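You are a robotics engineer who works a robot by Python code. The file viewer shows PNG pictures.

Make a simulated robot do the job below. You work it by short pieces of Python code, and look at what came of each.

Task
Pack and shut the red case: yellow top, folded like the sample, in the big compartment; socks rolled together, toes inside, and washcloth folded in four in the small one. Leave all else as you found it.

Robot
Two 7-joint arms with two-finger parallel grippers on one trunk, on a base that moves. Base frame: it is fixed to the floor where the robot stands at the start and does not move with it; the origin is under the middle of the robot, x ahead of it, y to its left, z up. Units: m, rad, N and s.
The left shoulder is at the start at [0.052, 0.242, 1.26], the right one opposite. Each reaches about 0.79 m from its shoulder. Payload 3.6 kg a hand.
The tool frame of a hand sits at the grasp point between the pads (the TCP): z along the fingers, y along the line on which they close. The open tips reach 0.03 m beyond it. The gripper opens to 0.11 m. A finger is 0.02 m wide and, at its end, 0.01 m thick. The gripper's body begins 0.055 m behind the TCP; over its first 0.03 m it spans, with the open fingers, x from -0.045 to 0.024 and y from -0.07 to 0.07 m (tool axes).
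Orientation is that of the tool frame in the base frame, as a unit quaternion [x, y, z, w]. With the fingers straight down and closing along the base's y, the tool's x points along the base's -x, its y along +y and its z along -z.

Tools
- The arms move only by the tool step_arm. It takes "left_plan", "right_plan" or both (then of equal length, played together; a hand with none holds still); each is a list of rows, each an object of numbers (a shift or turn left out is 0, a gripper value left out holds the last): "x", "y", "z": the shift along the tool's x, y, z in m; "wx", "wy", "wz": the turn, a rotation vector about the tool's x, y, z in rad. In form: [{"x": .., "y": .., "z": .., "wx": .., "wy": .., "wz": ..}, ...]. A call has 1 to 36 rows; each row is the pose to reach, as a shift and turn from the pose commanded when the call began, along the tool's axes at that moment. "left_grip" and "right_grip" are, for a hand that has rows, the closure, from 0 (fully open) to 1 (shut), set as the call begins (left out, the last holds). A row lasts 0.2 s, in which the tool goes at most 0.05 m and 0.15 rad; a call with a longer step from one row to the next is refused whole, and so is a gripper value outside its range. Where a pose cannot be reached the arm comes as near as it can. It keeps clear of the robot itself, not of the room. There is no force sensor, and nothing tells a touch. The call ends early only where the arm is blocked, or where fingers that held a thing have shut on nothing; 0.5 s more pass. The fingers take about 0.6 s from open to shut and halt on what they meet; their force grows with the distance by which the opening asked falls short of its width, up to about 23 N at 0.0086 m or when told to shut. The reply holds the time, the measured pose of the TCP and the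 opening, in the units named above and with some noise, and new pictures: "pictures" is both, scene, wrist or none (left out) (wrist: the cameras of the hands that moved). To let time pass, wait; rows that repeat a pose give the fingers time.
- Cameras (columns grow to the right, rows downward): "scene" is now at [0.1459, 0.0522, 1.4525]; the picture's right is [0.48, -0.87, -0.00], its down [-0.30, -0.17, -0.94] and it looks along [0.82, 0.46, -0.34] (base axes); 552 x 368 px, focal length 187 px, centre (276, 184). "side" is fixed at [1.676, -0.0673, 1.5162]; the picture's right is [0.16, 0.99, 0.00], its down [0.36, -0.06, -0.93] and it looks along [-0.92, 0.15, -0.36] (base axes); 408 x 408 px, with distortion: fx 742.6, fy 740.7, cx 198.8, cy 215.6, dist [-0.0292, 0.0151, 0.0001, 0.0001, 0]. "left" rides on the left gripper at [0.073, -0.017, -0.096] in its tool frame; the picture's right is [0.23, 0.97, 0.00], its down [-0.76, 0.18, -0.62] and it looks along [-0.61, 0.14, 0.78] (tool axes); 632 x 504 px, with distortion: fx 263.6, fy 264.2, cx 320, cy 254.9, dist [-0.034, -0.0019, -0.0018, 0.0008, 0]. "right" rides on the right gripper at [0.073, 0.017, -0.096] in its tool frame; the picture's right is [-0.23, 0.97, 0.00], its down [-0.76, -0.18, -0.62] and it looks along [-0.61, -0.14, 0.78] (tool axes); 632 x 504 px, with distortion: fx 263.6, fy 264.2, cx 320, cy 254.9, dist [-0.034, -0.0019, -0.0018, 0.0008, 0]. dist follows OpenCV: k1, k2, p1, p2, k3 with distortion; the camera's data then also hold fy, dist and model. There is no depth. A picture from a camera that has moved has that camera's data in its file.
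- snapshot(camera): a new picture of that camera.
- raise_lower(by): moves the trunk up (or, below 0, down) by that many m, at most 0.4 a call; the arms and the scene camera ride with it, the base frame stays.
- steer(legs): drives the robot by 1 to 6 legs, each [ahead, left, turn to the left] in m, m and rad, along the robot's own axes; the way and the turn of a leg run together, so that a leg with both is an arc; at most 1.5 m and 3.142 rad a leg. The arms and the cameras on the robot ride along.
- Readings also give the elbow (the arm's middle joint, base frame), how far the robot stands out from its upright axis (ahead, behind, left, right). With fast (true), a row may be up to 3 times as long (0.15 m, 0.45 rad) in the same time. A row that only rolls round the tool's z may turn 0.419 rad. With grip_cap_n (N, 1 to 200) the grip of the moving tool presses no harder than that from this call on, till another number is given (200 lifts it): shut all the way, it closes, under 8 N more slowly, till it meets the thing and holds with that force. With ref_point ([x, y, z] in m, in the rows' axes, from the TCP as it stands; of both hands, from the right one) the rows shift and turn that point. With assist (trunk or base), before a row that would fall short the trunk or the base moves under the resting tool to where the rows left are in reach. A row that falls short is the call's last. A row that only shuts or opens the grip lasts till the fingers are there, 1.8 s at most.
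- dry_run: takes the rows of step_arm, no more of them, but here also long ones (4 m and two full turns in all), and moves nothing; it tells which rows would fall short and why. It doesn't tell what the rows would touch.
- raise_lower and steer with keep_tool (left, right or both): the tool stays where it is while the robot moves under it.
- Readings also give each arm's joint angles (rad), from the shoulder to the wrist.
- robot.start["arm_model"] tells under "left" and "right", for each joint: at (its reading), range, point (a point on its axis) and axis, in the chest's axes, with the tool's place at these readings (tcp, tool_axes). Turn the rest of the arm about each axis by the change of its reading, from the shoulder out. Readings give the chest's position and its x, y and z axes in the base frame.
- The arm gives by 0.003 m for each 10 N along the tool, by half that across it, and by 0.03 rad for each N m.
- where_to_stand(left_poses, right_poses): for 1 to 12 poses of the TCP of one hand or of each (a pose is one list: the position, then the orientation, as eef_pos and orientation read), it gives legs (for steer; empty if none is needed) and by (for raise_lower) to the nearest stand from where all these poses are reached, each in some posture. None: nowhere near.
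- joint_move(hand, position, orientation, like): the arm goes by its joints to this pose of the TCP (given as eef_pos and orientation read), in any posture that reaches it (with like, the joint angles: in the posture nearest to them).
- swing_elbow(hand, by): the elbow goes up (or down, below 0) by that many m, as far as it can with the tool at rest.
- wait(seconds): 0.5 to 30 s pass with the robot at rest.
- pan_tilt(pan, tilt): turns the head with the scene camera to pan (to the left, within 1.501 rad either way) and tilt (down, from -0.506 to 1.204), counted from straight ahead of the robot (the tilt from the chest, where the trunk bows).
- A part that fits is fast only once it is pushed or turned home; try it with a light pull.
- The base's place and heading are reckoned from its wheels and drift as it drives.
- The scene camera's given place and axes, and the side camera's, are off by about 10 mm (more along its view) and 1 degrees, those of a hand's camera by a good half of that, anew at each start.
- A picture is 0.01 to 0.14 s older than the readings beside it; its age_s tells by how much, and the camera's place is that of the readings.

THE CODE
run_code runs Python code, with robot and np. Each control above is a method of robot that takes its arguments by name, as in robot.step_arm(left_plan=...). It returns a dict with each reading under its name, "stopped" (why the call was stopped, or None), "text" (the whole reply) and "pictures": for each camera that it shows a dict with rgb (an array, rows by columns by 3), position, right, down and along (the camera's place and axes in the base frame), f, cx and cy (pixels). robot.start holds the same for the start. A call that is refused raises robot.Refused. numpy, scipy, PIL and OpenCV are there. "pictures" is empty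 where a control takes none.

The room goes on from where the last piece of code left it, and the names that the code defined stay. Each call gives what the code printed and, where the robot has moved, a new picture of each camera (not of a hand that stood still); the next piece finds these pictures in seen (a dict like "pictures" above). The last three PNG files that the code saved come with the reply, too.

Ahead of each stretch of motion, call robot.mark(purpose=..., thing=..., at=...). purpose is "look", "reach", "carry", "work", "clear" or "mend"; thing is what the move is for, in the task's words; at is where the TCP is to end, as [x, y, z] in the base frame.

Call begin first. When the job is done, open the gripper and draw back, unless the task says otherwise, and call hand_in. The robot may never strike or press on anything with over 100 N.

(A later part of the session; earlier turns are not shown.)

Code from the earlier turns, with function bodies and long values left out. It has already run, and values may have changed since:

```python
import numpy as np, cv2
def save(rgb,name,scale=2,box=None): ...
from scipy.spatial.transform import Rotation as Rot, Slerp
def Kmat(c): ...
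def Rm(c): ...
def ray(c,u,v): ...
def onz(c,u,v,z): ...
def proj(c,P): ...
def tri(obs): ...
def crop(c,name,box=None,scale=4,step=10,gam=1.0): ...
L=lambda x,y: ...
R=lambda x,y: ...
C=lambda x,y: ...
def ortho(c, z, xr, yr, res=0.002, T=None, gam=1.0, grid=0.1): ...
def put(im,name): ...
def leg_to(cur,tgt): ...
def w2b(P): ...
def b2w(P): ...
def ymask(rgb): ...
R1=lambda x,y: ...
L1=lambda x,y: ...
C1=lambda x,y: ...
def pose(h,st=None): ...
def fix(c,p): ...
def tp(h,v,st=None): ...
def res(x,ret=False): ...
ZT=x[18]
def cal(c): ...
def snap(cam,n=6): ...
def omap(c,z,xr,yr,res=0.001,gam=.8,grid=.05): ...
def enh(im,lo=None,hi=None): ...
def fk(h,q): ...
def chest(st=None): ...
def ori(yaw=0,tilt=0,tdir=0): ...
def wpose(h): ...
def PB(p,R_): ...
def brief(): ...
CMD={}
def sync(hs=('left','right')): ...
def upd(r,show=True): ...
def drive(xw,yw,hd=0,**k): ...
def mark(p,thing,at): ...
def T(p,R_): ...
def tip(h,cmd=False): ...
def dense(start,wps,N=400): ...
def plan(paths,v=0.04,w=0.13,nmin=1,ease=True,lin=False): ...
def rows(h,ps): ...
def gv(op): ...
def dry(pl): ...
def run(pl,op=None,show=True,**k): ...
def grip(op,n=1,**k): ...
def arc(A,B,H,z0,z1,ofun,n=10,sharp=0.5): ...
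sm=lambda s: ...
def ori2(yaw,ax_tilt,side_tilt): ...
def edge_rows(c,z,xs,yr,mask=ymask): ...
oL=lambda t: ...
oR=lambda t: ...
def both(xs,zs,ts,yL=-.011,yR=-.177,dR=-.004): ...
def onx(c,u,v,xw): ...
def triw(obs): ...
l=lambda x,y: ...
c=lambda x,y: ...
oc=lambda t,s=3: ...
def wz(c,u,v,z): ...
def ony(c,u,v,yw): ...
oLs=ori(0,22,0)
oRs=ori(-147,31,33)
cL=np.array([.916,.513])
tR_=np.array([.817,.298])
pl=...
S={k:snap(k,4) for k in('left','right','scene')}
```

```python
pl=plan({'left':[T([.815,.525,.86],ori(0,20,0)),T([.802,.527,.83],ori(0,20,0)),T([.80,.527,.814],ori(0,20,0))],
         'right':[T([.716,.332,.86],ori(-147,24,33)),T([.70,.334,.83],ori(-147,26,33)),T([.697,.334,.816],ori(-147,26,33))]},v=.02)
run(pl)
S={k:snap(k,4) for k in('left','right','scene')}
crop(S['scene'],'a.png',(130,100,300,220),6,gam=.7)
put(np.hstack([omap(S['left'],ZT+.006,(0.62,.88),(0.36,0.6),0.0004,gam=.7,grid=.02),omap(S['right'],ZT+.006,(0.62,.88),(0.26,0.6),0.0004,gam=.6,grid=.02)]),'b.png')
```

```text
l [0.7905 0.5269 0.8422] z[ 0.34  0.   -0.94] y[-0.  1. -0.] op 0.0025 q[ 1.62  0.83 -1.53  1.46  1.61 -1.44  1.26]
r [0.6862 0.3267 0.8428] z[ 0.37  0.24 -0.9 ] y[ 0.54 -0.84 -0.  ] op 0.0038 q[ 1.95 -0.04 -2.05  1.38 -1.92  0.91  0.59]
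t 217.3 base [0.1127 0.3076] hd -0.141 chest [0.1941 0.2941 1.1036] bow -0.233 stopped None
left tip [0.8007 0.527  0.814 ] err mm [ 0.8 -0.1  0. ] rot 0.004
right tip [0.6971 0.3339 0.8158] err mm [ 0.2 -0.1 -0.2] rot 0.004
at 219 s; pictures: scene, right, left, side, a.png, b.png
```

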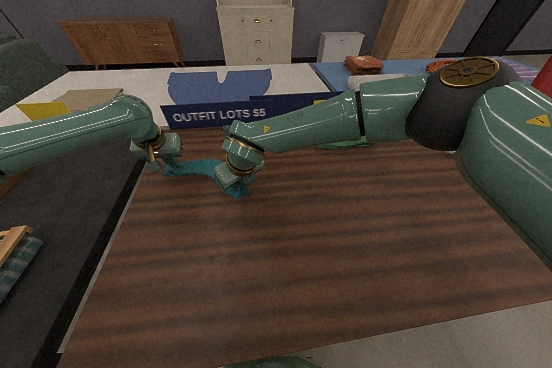

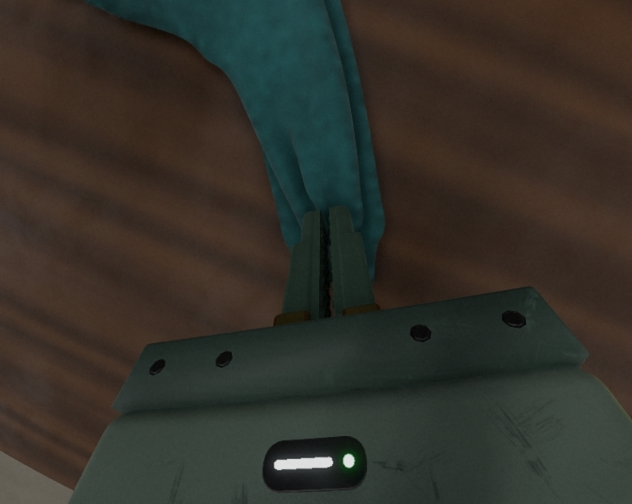

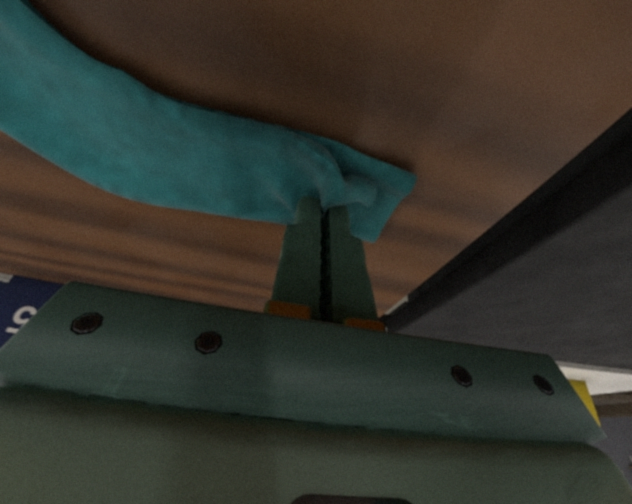

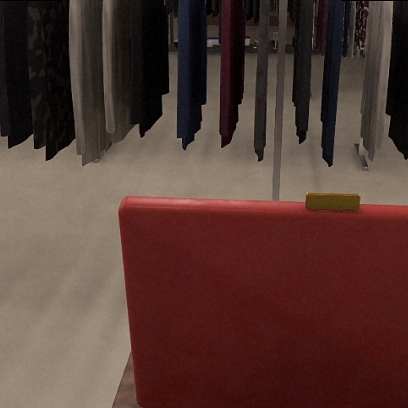

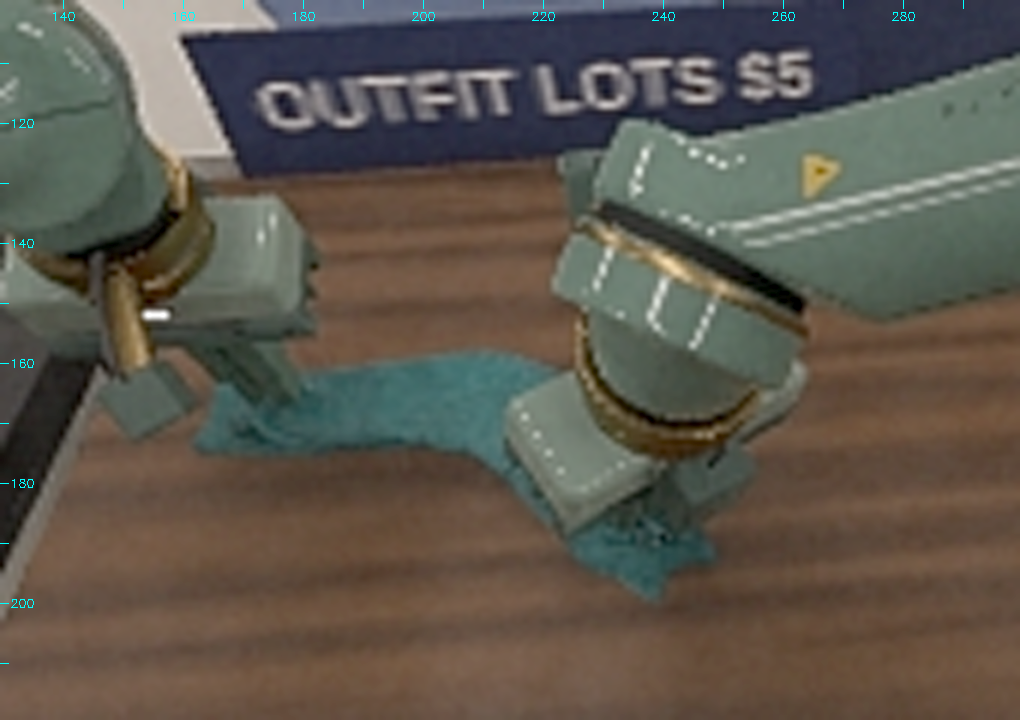

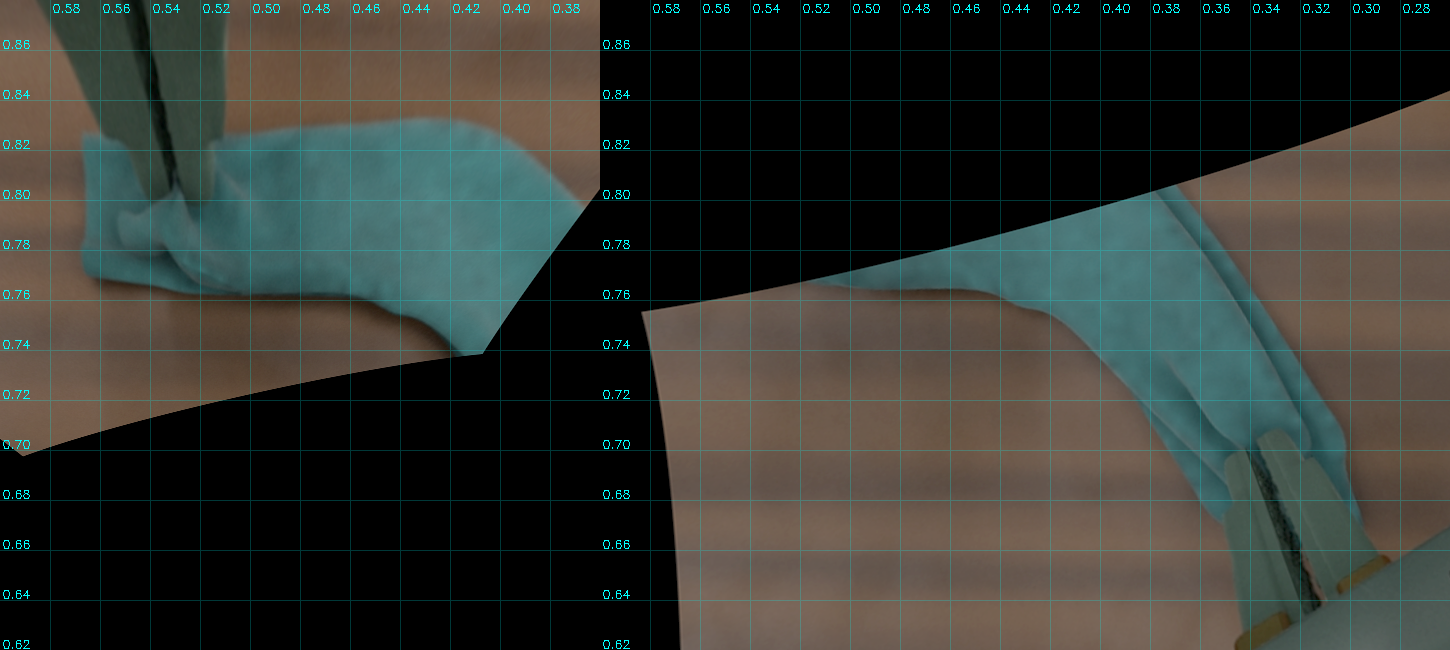

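```python
def rz(a): return Rot.from_euler('z',a,degrees=True)
RL=CMD['left'][1]; RR=CMD['right'][1]
c0=np.array([(.80+.697)/2,(.527+.334)/2]); h0=np.array([.80,.527])-c0; c1=np.array([.52,.27])
def slide(s):
    c=c0+(c1-c0)*s; h=rz(28*s).apply([*h0,0])[:2]
    return T([*(c+h),.8062],rz(28*s)*RL),T([*(c-h),.8075],rz(28*s)*RR)
mark('carry','socks',[.52,.38,.835])
run(plan({'left':[slide(0)[0]],'right':[slide(0)[1]]}))
ss=np.linspace(0,1,6)[1:]
pl=plan({'left':[slide(s)[0] for s in ss],'right':[slide(s)[1] for s in ss]},v=.028)
r=dry(pl)
if 'every row' in r['text']:
    run(pl)
    S={k:snap(k,4) for k in('left','right','scene')}
    put(omap(S['scene'],ZT+.006,(0.35,.9),(0.02,0.62),0.0007,gam=.7),'a.png')
```

```text
l [0.79   0.5267 0.8356] z[ 0.34 -0.   -0.94] y[-0.  1. -0.] op 0.0025 q[ 1.6   0.82 -1.53  1.46  1.6  -1.43  1.25]
r [0.6861 0.3264 0.835 ] z[ 0.37  0.24 -0.9 ] y[ 0.54 -0.84 -0.  ] op 0.0036 q[ 1.93 -0.04 -2.06  1.37 -1.92  0.9   0.59]
t 219.8 base [0.1127 0.3076] hd -0.141 chest [0.1936 0.2942 1.1035] bow -0.232 stopped None
left tip [0.8002 0.5267 0.8074] err mm [ 0.2 -0.3  1.2] rot 0.003
right tip [0.697  0.3336 0.808 ] err mm [ 0.1 -0.4  0.5] rot 0.005
DRY 13 left hand would fall short: row 13 (row 13: joint 3, 7 at its end (1 is at the shoulder); short by 0.008 m and 0.017 rad; another posture of the arm reaches the last pose; with assist the robot looks for a place from which the rows are in reach)
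at 220 s; pictures: scene, right, left, side
```

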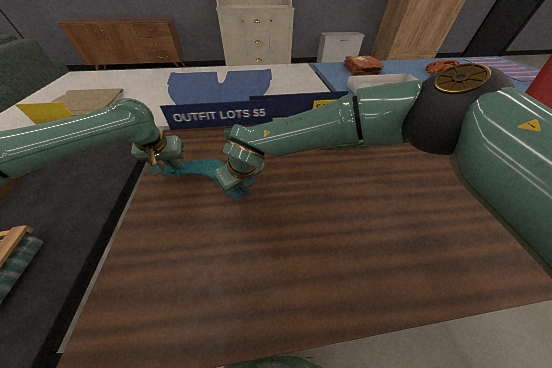

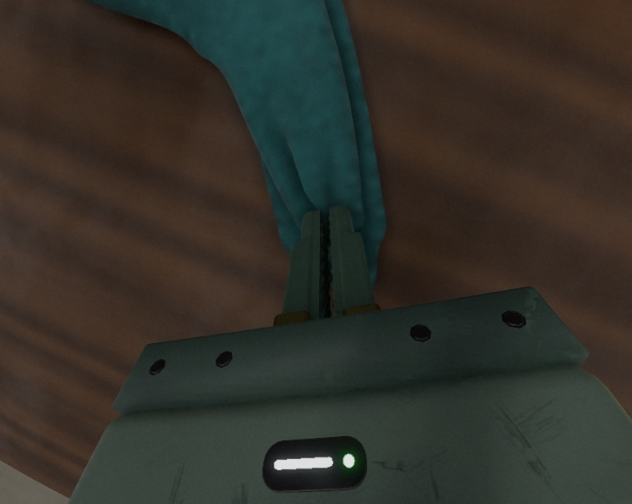

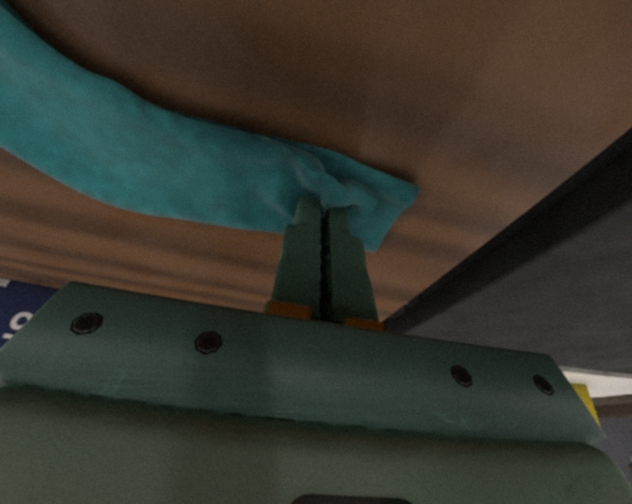

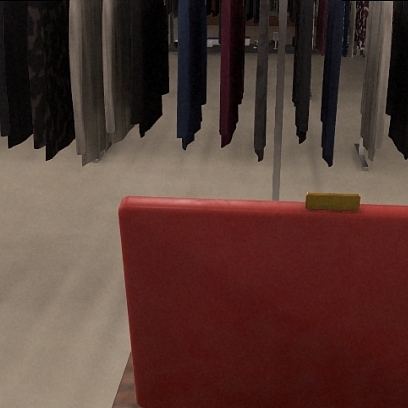

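```python
c1=np.array([.545,.27]); ang=20
def slide(s):
    c=c0+(c1-c0)*s; h=rz(ang*s).apply([*h0,0])[:2]
    return T([*(c+h),.8052],rz(ang*s)*RL),T([*(c-h),.8058],rz(ang*s)*RR)
pl=plan({'left':[slide(s)[0] for s in np.r_[0.01,ss]],'right':[slide(s)[1] for s in np.r_[0.01,ss]]},v=.028)
r=dry(pl)
if 'every row' in r['text']:
    run(pl)
    S={k:snap(k,4) for k in('left','right','scene')}
    put(omap(S['scene'],ZT+.006,(0.35,.9),(0.02,0.62),0.0007,gam=.7),'a.png')
```

```text
DRY 12 every row is in reach
l [0.5506 0.3742 0.8347] z[ 0.33  0.11 -0.94] y[-0.34  0.94 -0.  ] op 0.0025 q[ 1.75  0.55 -1.83  2.25  1.7  -1.94  2.87]
r [0.5223 0.1512 0.8341] z[ 0.27  0.36 -0.89] y[ 0.8 -0.6  0. ] op 0.0036 q[ 2.09  0.67 -2.25  2.27 -2.29  0.78  0.54]
t 222.9 base [0.1127 0.3076] hd -0.141 chest [0.1943 0.2939 1.102 ] bow -0.234 stopped None
left tip [0.5603 0.3777 0.8065] err mm [-0.2 -0.6  1.3] rot 0.005
right tip [0.5305 0.1619 0.8073] err mm [0.6 0.  1.3] rot 0.011
at 223 s; pictures: scene, right, left, side, a.png
```

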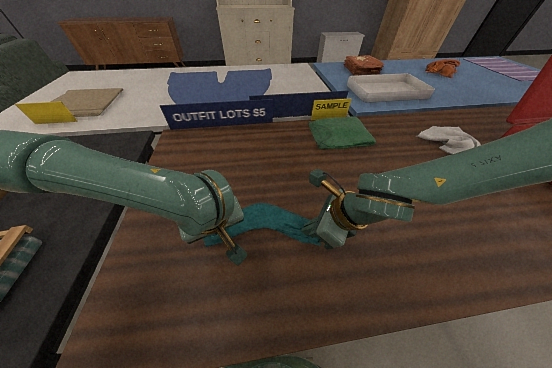

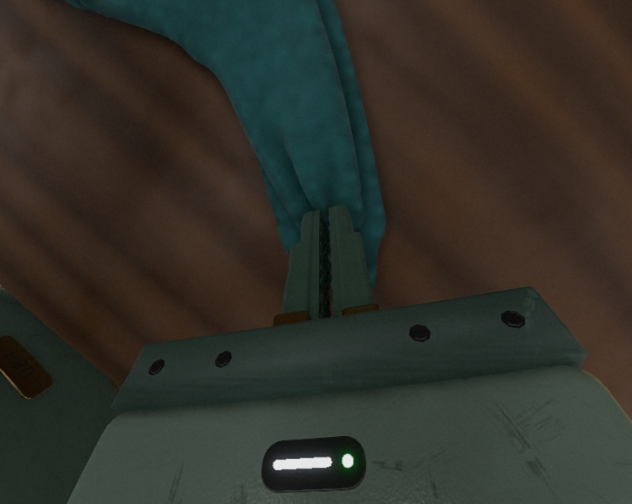

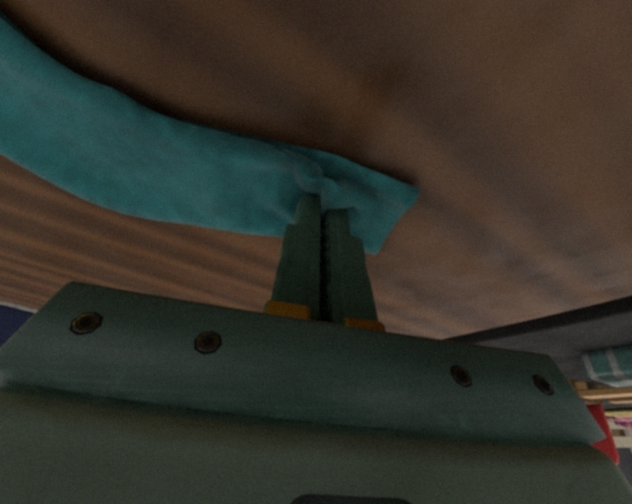

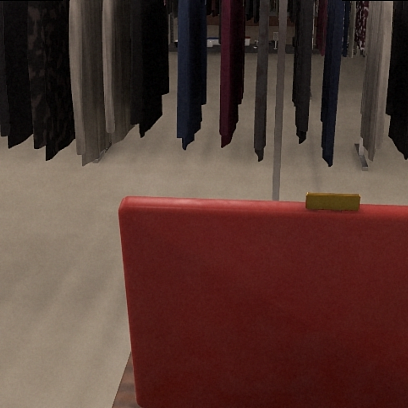

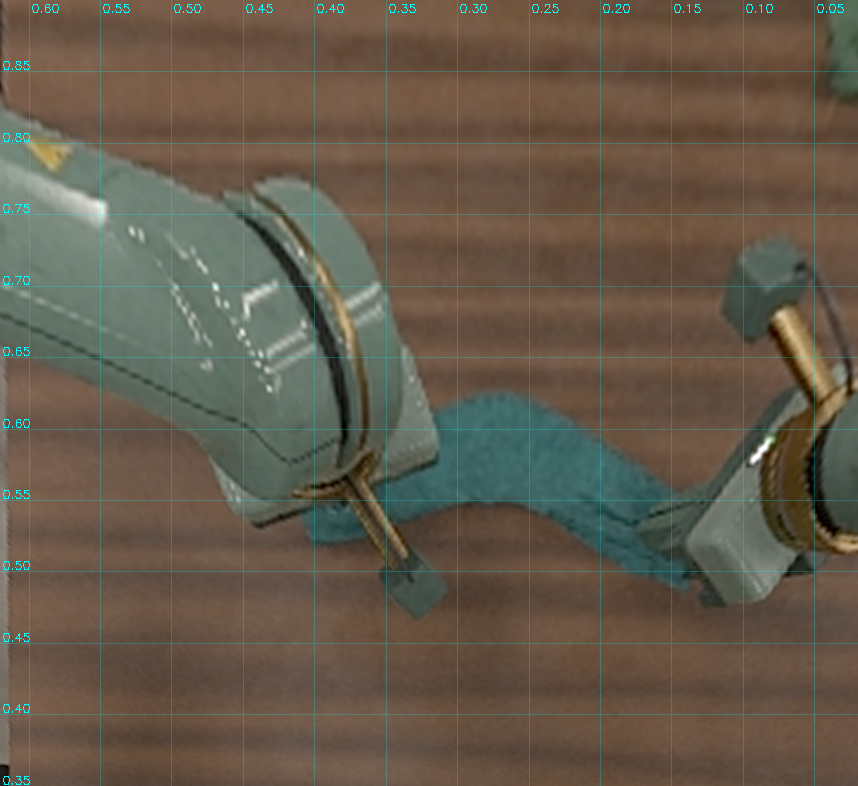

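```python
mark('clear','socks',[.56,.50,.95])
run(plan({'left':[T([.56,.378,.811],CMD['left'][1])],'right':[T([.53,.162,.812],CMD['right'][1])]}),show=False)
grip({'left':.03,'right':.032},1,show=False)
pl=plan({'left':[T([.555,.38,.845],ori(18,16,20)),T([.56,.45,.91],ori(-15,8,20)),T([.57,.53,.93],ori(-55))],
         'right':[T([.522,.152,.845],ori(-124,20,53)),T([.505,.125,.875],ori(-85,10,53)),T([.505,.125,.865],ori(-37))]},v=.04)
r=dry(pl)
if 'every row' in r['text']:
    mark('reach','socks toes',[.505,.125,.895])
    run(pl)
    S={k:snap(k,6) for k in('left','right','scene')}
    put(np.hstack([omap(S['scene'],ZT+.008,(0.42,.68),(0.06,0.46),0.0006,gam=.7,grid=.02),omap(S['right'],ZT+.008,(0.42,.68),(0.06,0.46),0.0006,gam=.6,grid=.02)]),'a.png')
```

```text
DRY 14 every row is in reach
l [0.5702 0.5299 0.9604] z[ 0. -0. -1.] y[0.82 0.57 0.  ] op 0.0304 q[ 1.82  1.16 -1.4   2.19  2.41 -2.12  0.94]
r [0.5048 0.1243 0.8942] z[ 0.  0. -1.] y[0.6 0.8 0. ] op 0.0315 q[ 2.4   0.46 -2.28  2.17 -1.62  1.13 -1.5 ]
t 231.8 base [0.1128 0.3075] hd -0.141 chest [0.1945 0.2938 1.102 ] bow -0.234 stopped None
left tip [0.5704 0.5298 0.9304] err mm [ 0.2 -0.1  0.4] rot 0.007
right tip [0.5049 0.1244 0.8642] err mm [-0.2 -0.7 -0.8] rot 0.005
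at 232 s; pictures: scene, right, left, side, a.png
```

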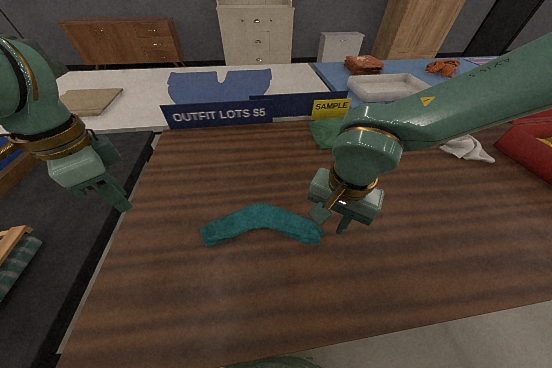

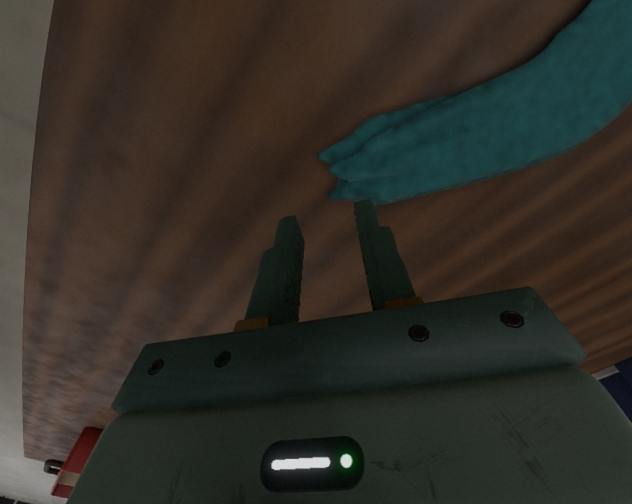

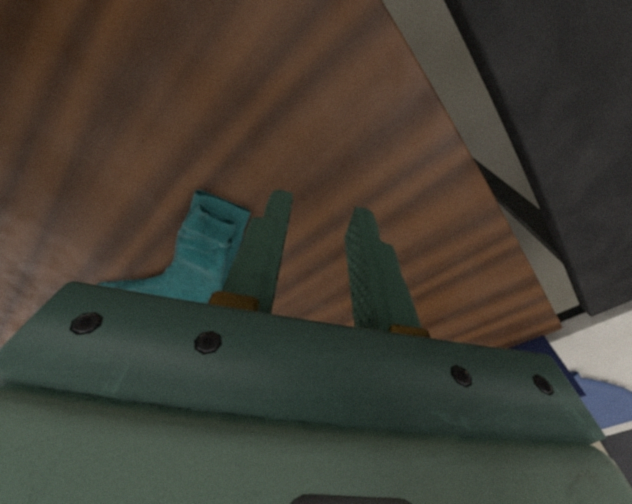

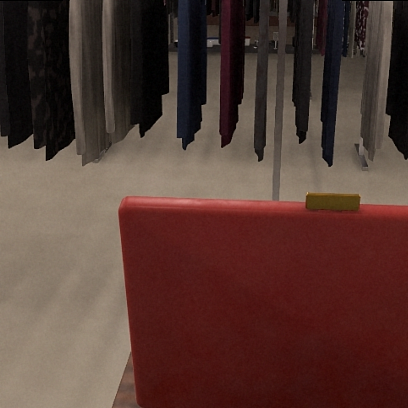

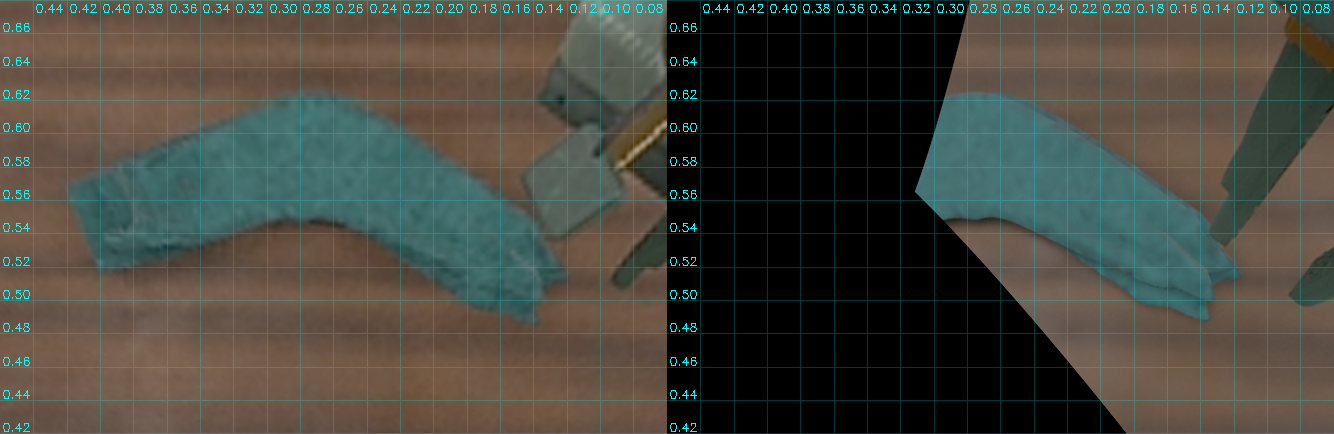

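```python
S10={k:snap(k,12) for k in('left','right')}
crop(S10['left'],'a.png',(150,175,270,310),7,gam=.7)
crop(S10['right'],'b.png',(300,70,500,220),6,gam=.55)
```

```text
at 232 s; pictures: a.png, b.png
```

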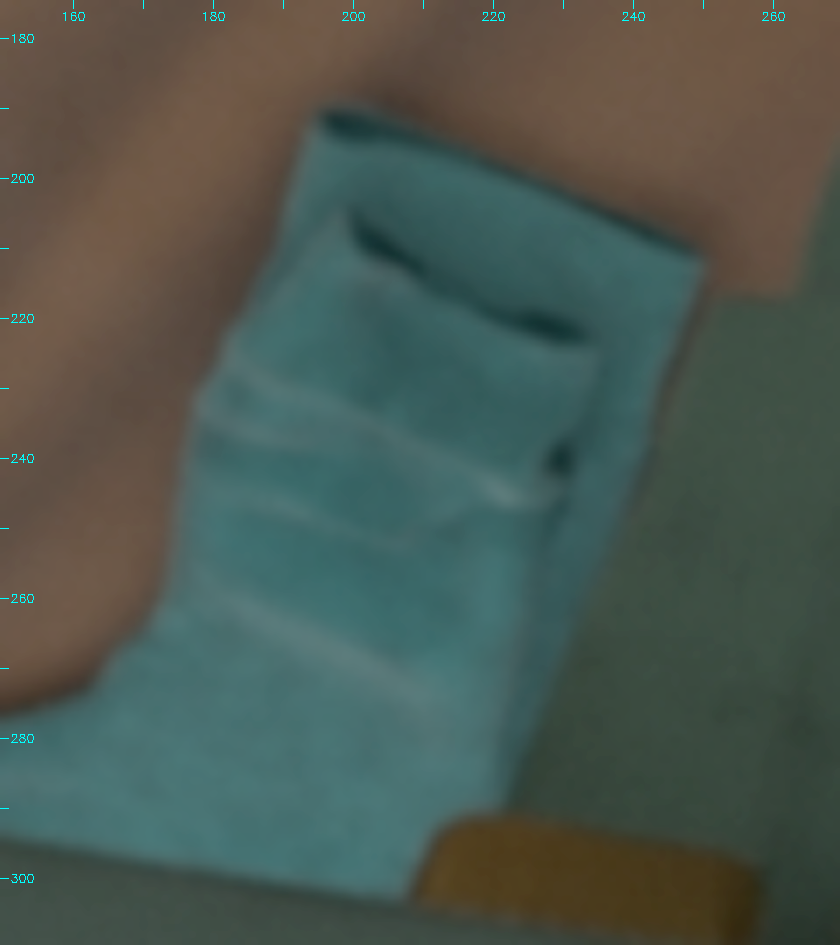

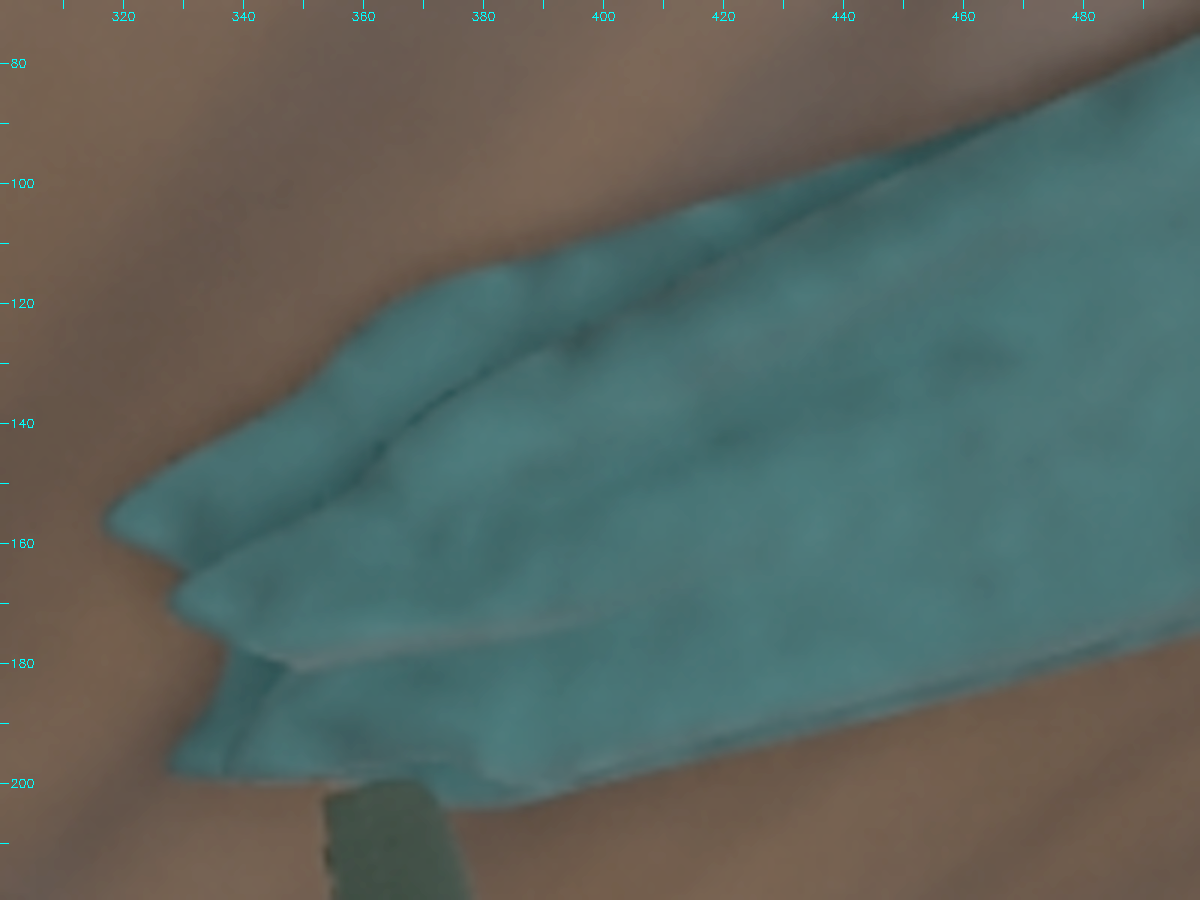

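```python
def dv(az): return np.array([np.cos(np.radians(az)),np.sin(np.radians(az))])
def osock(az,t): return ori(az-90,t,az)   # closing along az, tips lean toward az by t
az=58; g1=np.array([.511,.134])+.012*dv(az)
mark('work','socks toes',[*g1,.83])
run(plan({'right':[T([*g1,.83],osock(az,4)),T([*g1,.7995],osock(az,4))]},v=.016),{'right':.04})
Sx=snap('right',3); crop(Sx,'a.png',(220,120,460,320),4,gam=.55)
grip({'right':0},3)
Sx=snap('right',3); crop(Sx,'b.png',(220,120,460,320),4,gam=.55)
```

```text
l [0.5698 0.5298 0.9601] z[ 0. -0. -1.] y[0.82 0.57 0.  ] op 0.0304 q[ 1.82  1.16 -1.4   2.19  2.41 -2.12  0.95]
r [0.5164 0.1424 0.8328] z[ 0.04  0.06 -1.  ] y[0.53 0.84 0.07] op 0.0397 q[ 2.2   0.42 -2.28  2.11 -1.82  1.01 -1.43]
t 233.5 base [0.1128 0.3075] hd -0.141 chest [0.1937 0.2939 1.1027] bow -0.233 stopped None
right tip [0.5175 0.1443 0.8029] err mm [0.1 0.  3.4] rot 0.004
l [0.5694 0.5306 0.96  ] z[ 0.01 -0.   -1.  ] y[0.82 0.57 0.  ] op 0.0304 q[ 1.82  1.16 -1.4   2.19  2.41 -2.12  0.95]
r [0.5171 0.1436 0.833 ] z[ 0.04  0.07 -1.  ] y[0.53 0.84 0.08] op 0.0036 q[ 2.2   0.42 -2.28  2.11 -1.81  1.01 -1.43]
t 235.9 base [0.1127 0.3076] hd -0.141 chest [0.1936 0.2942 1.1025] bow -0.233 stopped None
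right tip [0.5183 0.1456 0.8031] err mm [0.8 1.2 3.6] rot 0.009
at 236 s; pictures: scene, right, side, a.png, b.png
```

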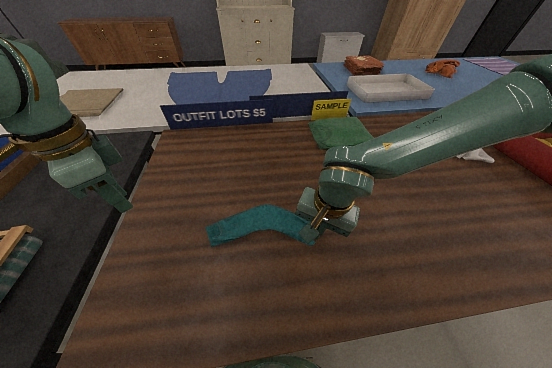

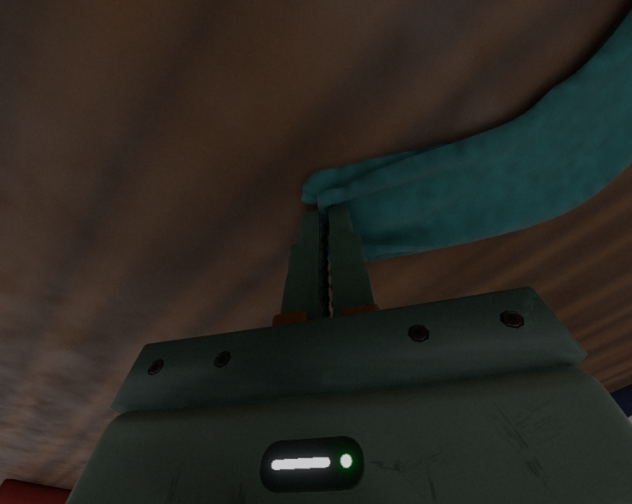

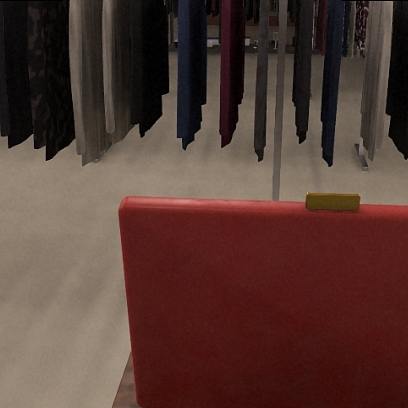

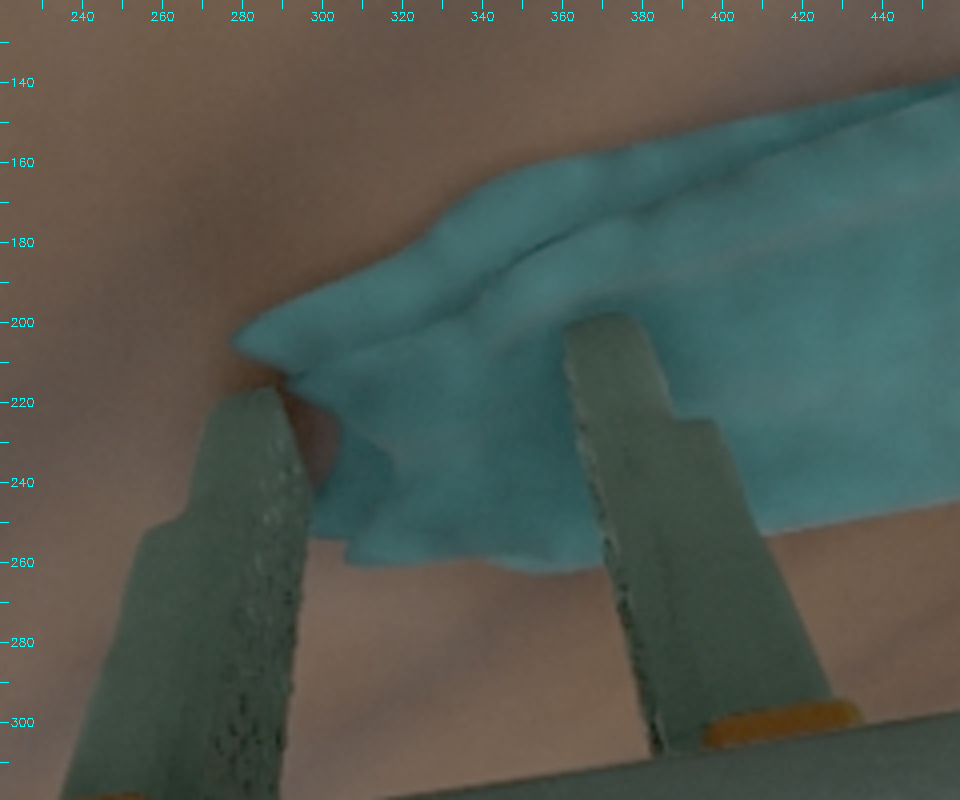

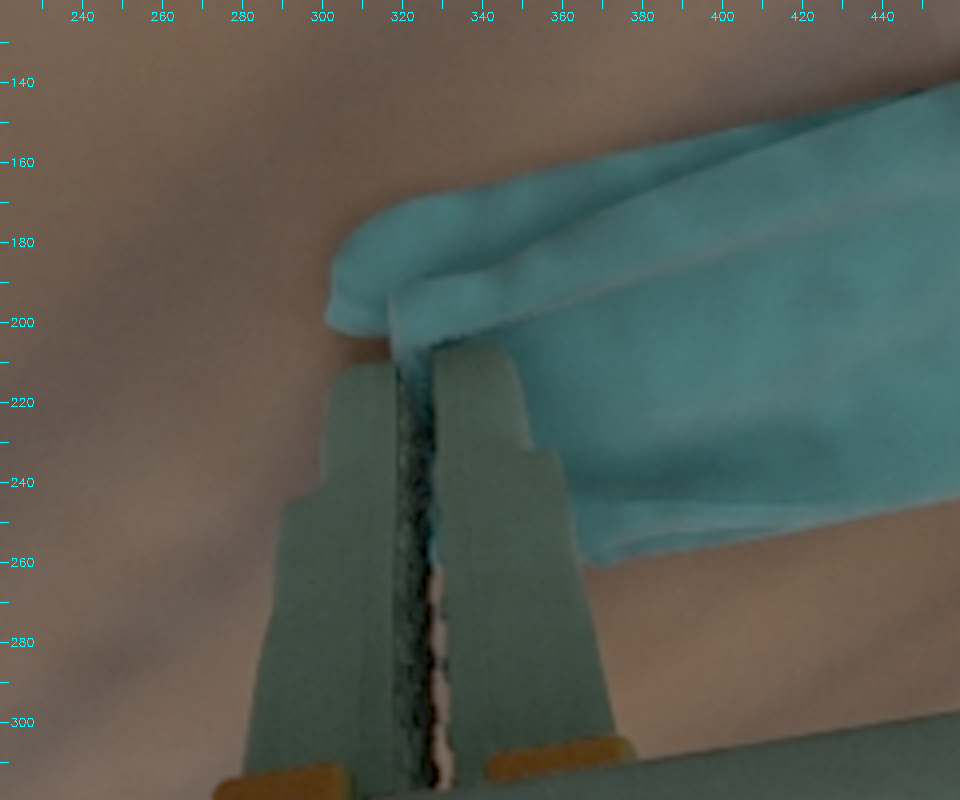

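```python
def flip(h,g,az,d,H,z0,z1,t0,t1,az1=None,g2=None,v=.014):
    az1=az if az1 is None else az1
    e=g+d*dv((az+az1)/2) if g2 is None else np.array(g2)
    return plan({h:arc(g,e,H,z0,z1,lambda s:osock(az+(az1-az)*s,t0+(t1-t0)*s),8,.5)},v=v,w=.12),e
pl,e1=flip('right',g1,az,.042,.02,.803,.821,4,-52)
r=dry(pl)
if 'every row' in r['text']:
    mark('work','socks',[*e1,.84])
    run(pl)
    Sx=snap('right',4); crop(Sx,'a.png',(160,60,480,340),3.4,gam=.55)
```

```text
DRY 10 every row is in reach
l [0.57   0.5303 0.9598] z[ 0. -0. -1.] y[0.82 0.57 0.  ] op 0.0304 q[ 1.82  1.16 -1.4   2.19  2.4  -2.12  0.95]
r [0.5521 0.1998 0.8386] z[-0.42 -0.67 -0.62] y[ 0.33  0.52 -0.79] op 0.0029 q[ 1.97 -0.39 -2.47  1.06 -1.67  2.25 -2.42]
t 238.4 base [0.1127 0.3076] hd -0.141 chest [0.1939 0.2945 1.1033] bow -0.233 stopped None
right tip [0.5395 0.1798 0.8201] err mm [-0.1 -0.1 -0.9] rot 0.004
at 239 s; pictures: scene, right, side, a.png
```

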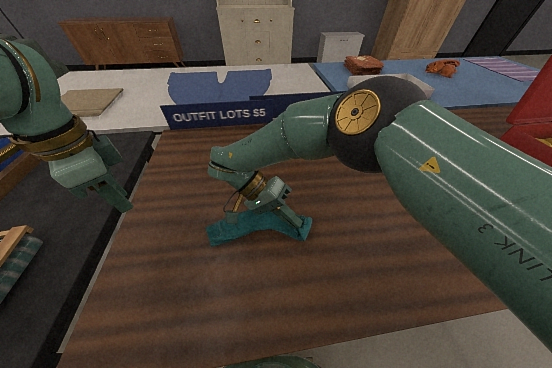

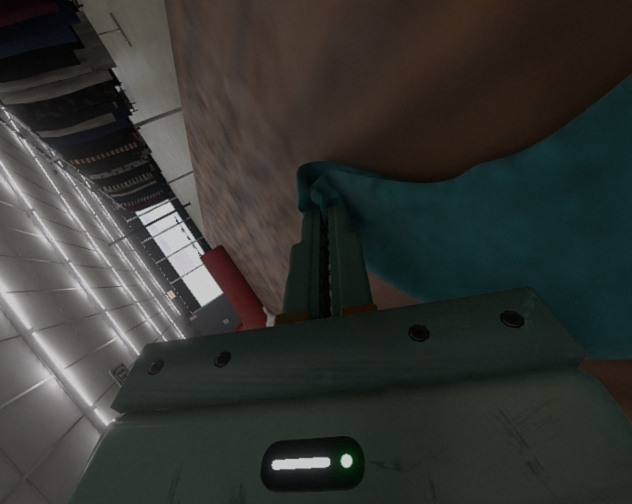

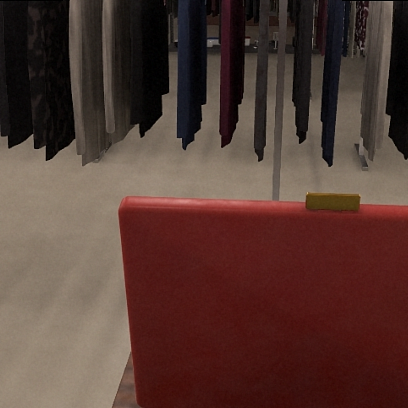

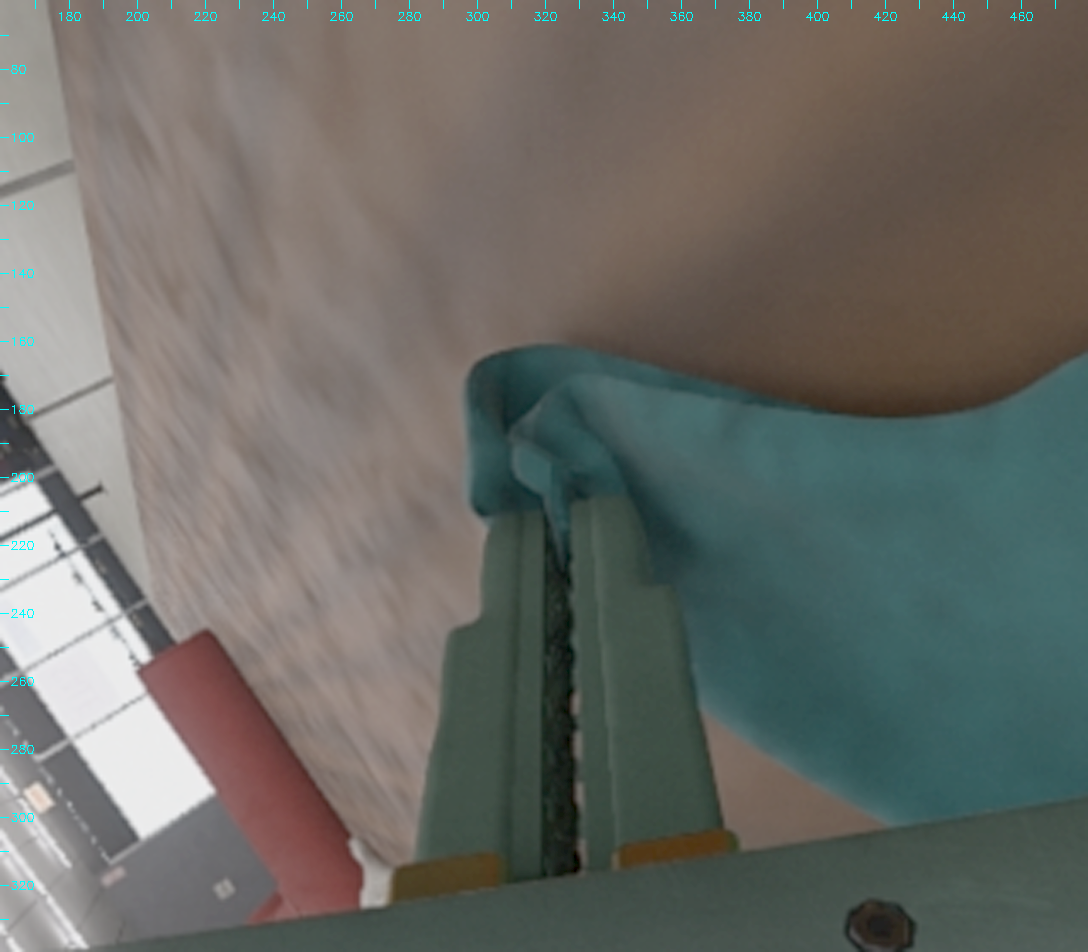

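```python
R_=CMD['right'][1]
e1b=e1+.012*dv(az)
run(plan({'right':[T([*e1b,.82],R_)]}),show=False)
mark('clear','socks',[*(e1b+.04*dv(az)),.86])
grip({'right':.012},1,show=False)
Sx=snap('right',3); crop(Sx,'a.png',(200,120,440,320),4,gam=.55)
run(plan({'right':[T([*(e1b+.02*dv(az)),.825],R_),T([*(e1b+.04*dv(az)),.845],osock(az,-44))]},v=.015))
Sx=snap('right',3); crop(Sx,'b.png',(200,100,440,320),4,gam=.55)
crop(snap('scene',6),'c.png',(190,180,340,260),7,gam=.7)
```

```text
l [0.5703 0.5302 0.9599] z[ 0. -0. -1.] y[0.82 0.57 0.  ] op 0.0304 q[ 1.82  1.16 -1.4   2.19  2.41 -2.12  0.95]
r [0.5788 0.2415 0.8659] z[-0.37 -0.59 -0.72] y[ 0.38  0.61 -0.69] op 0.0120 q[ 1.88 -0.34 -2.13  0.91 -2.12  2.5  -2.57]
t 241.3 base [0.1127 0.3076] hd -0.141 chest [0.1944 0.294  1.1024] bow -0.234 stopped None
right tip [0.5678 0.2239 0.8442] err mm [ 0.6 -0.1 -0.7] rot 0.004
at 242 s; pictures: scene, right, side, a.png, b.png, c.png
```

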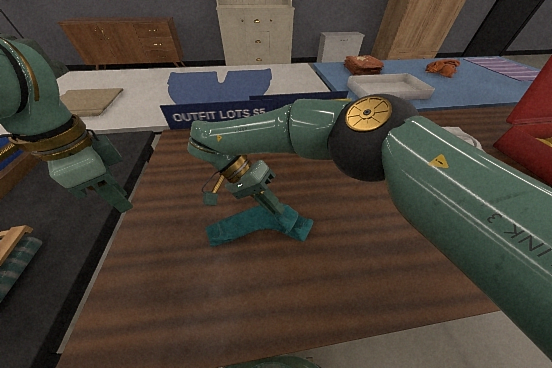

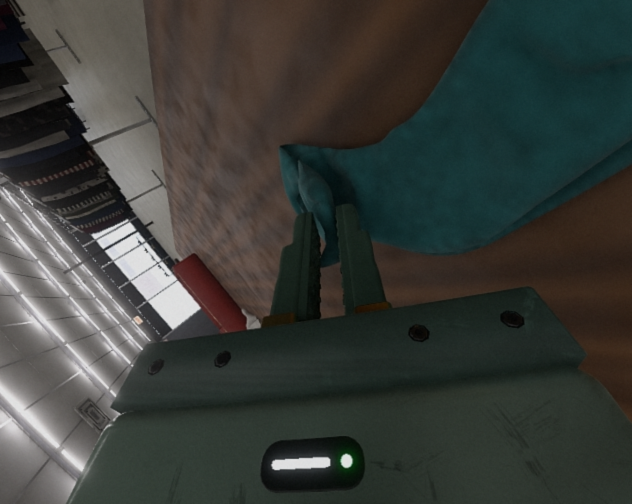

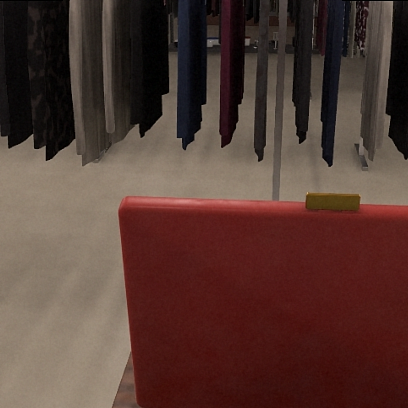

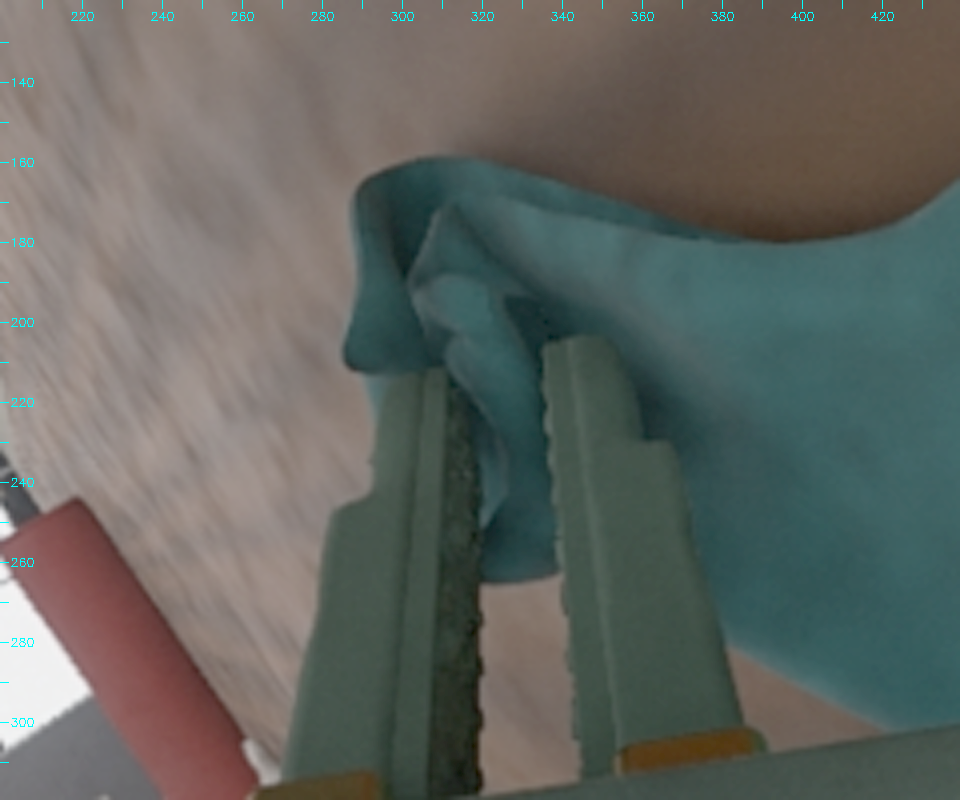

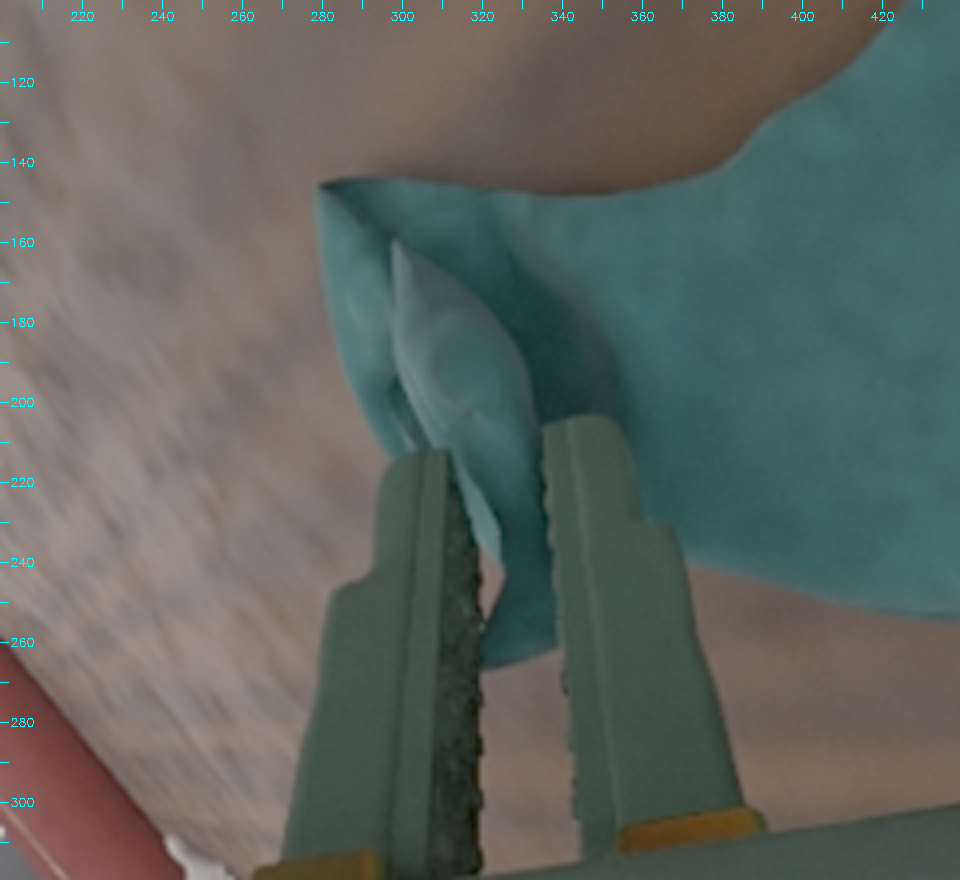

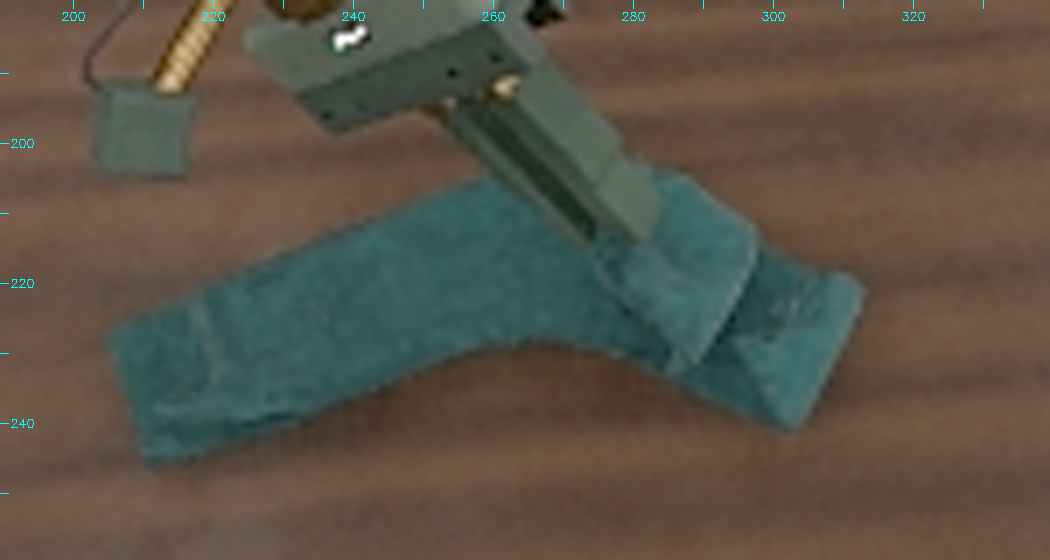

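```python
S11={k:snap(k,12) for k in('scene','right','left')}
put(omap(S11['scene'],ZT+.012,(0.44,.66),(0.08,0.44),0.0003,gam=.65,grid=.02),'a.png')
crop(S11['right'],'b.png',(250,120,410,290),6,gam=.5)
crop(S11['left'],'c.png',(60,170,300,310),5,gam=.7)
```

```text
at 242 s; pictures: a.png, b.png, c.png
```

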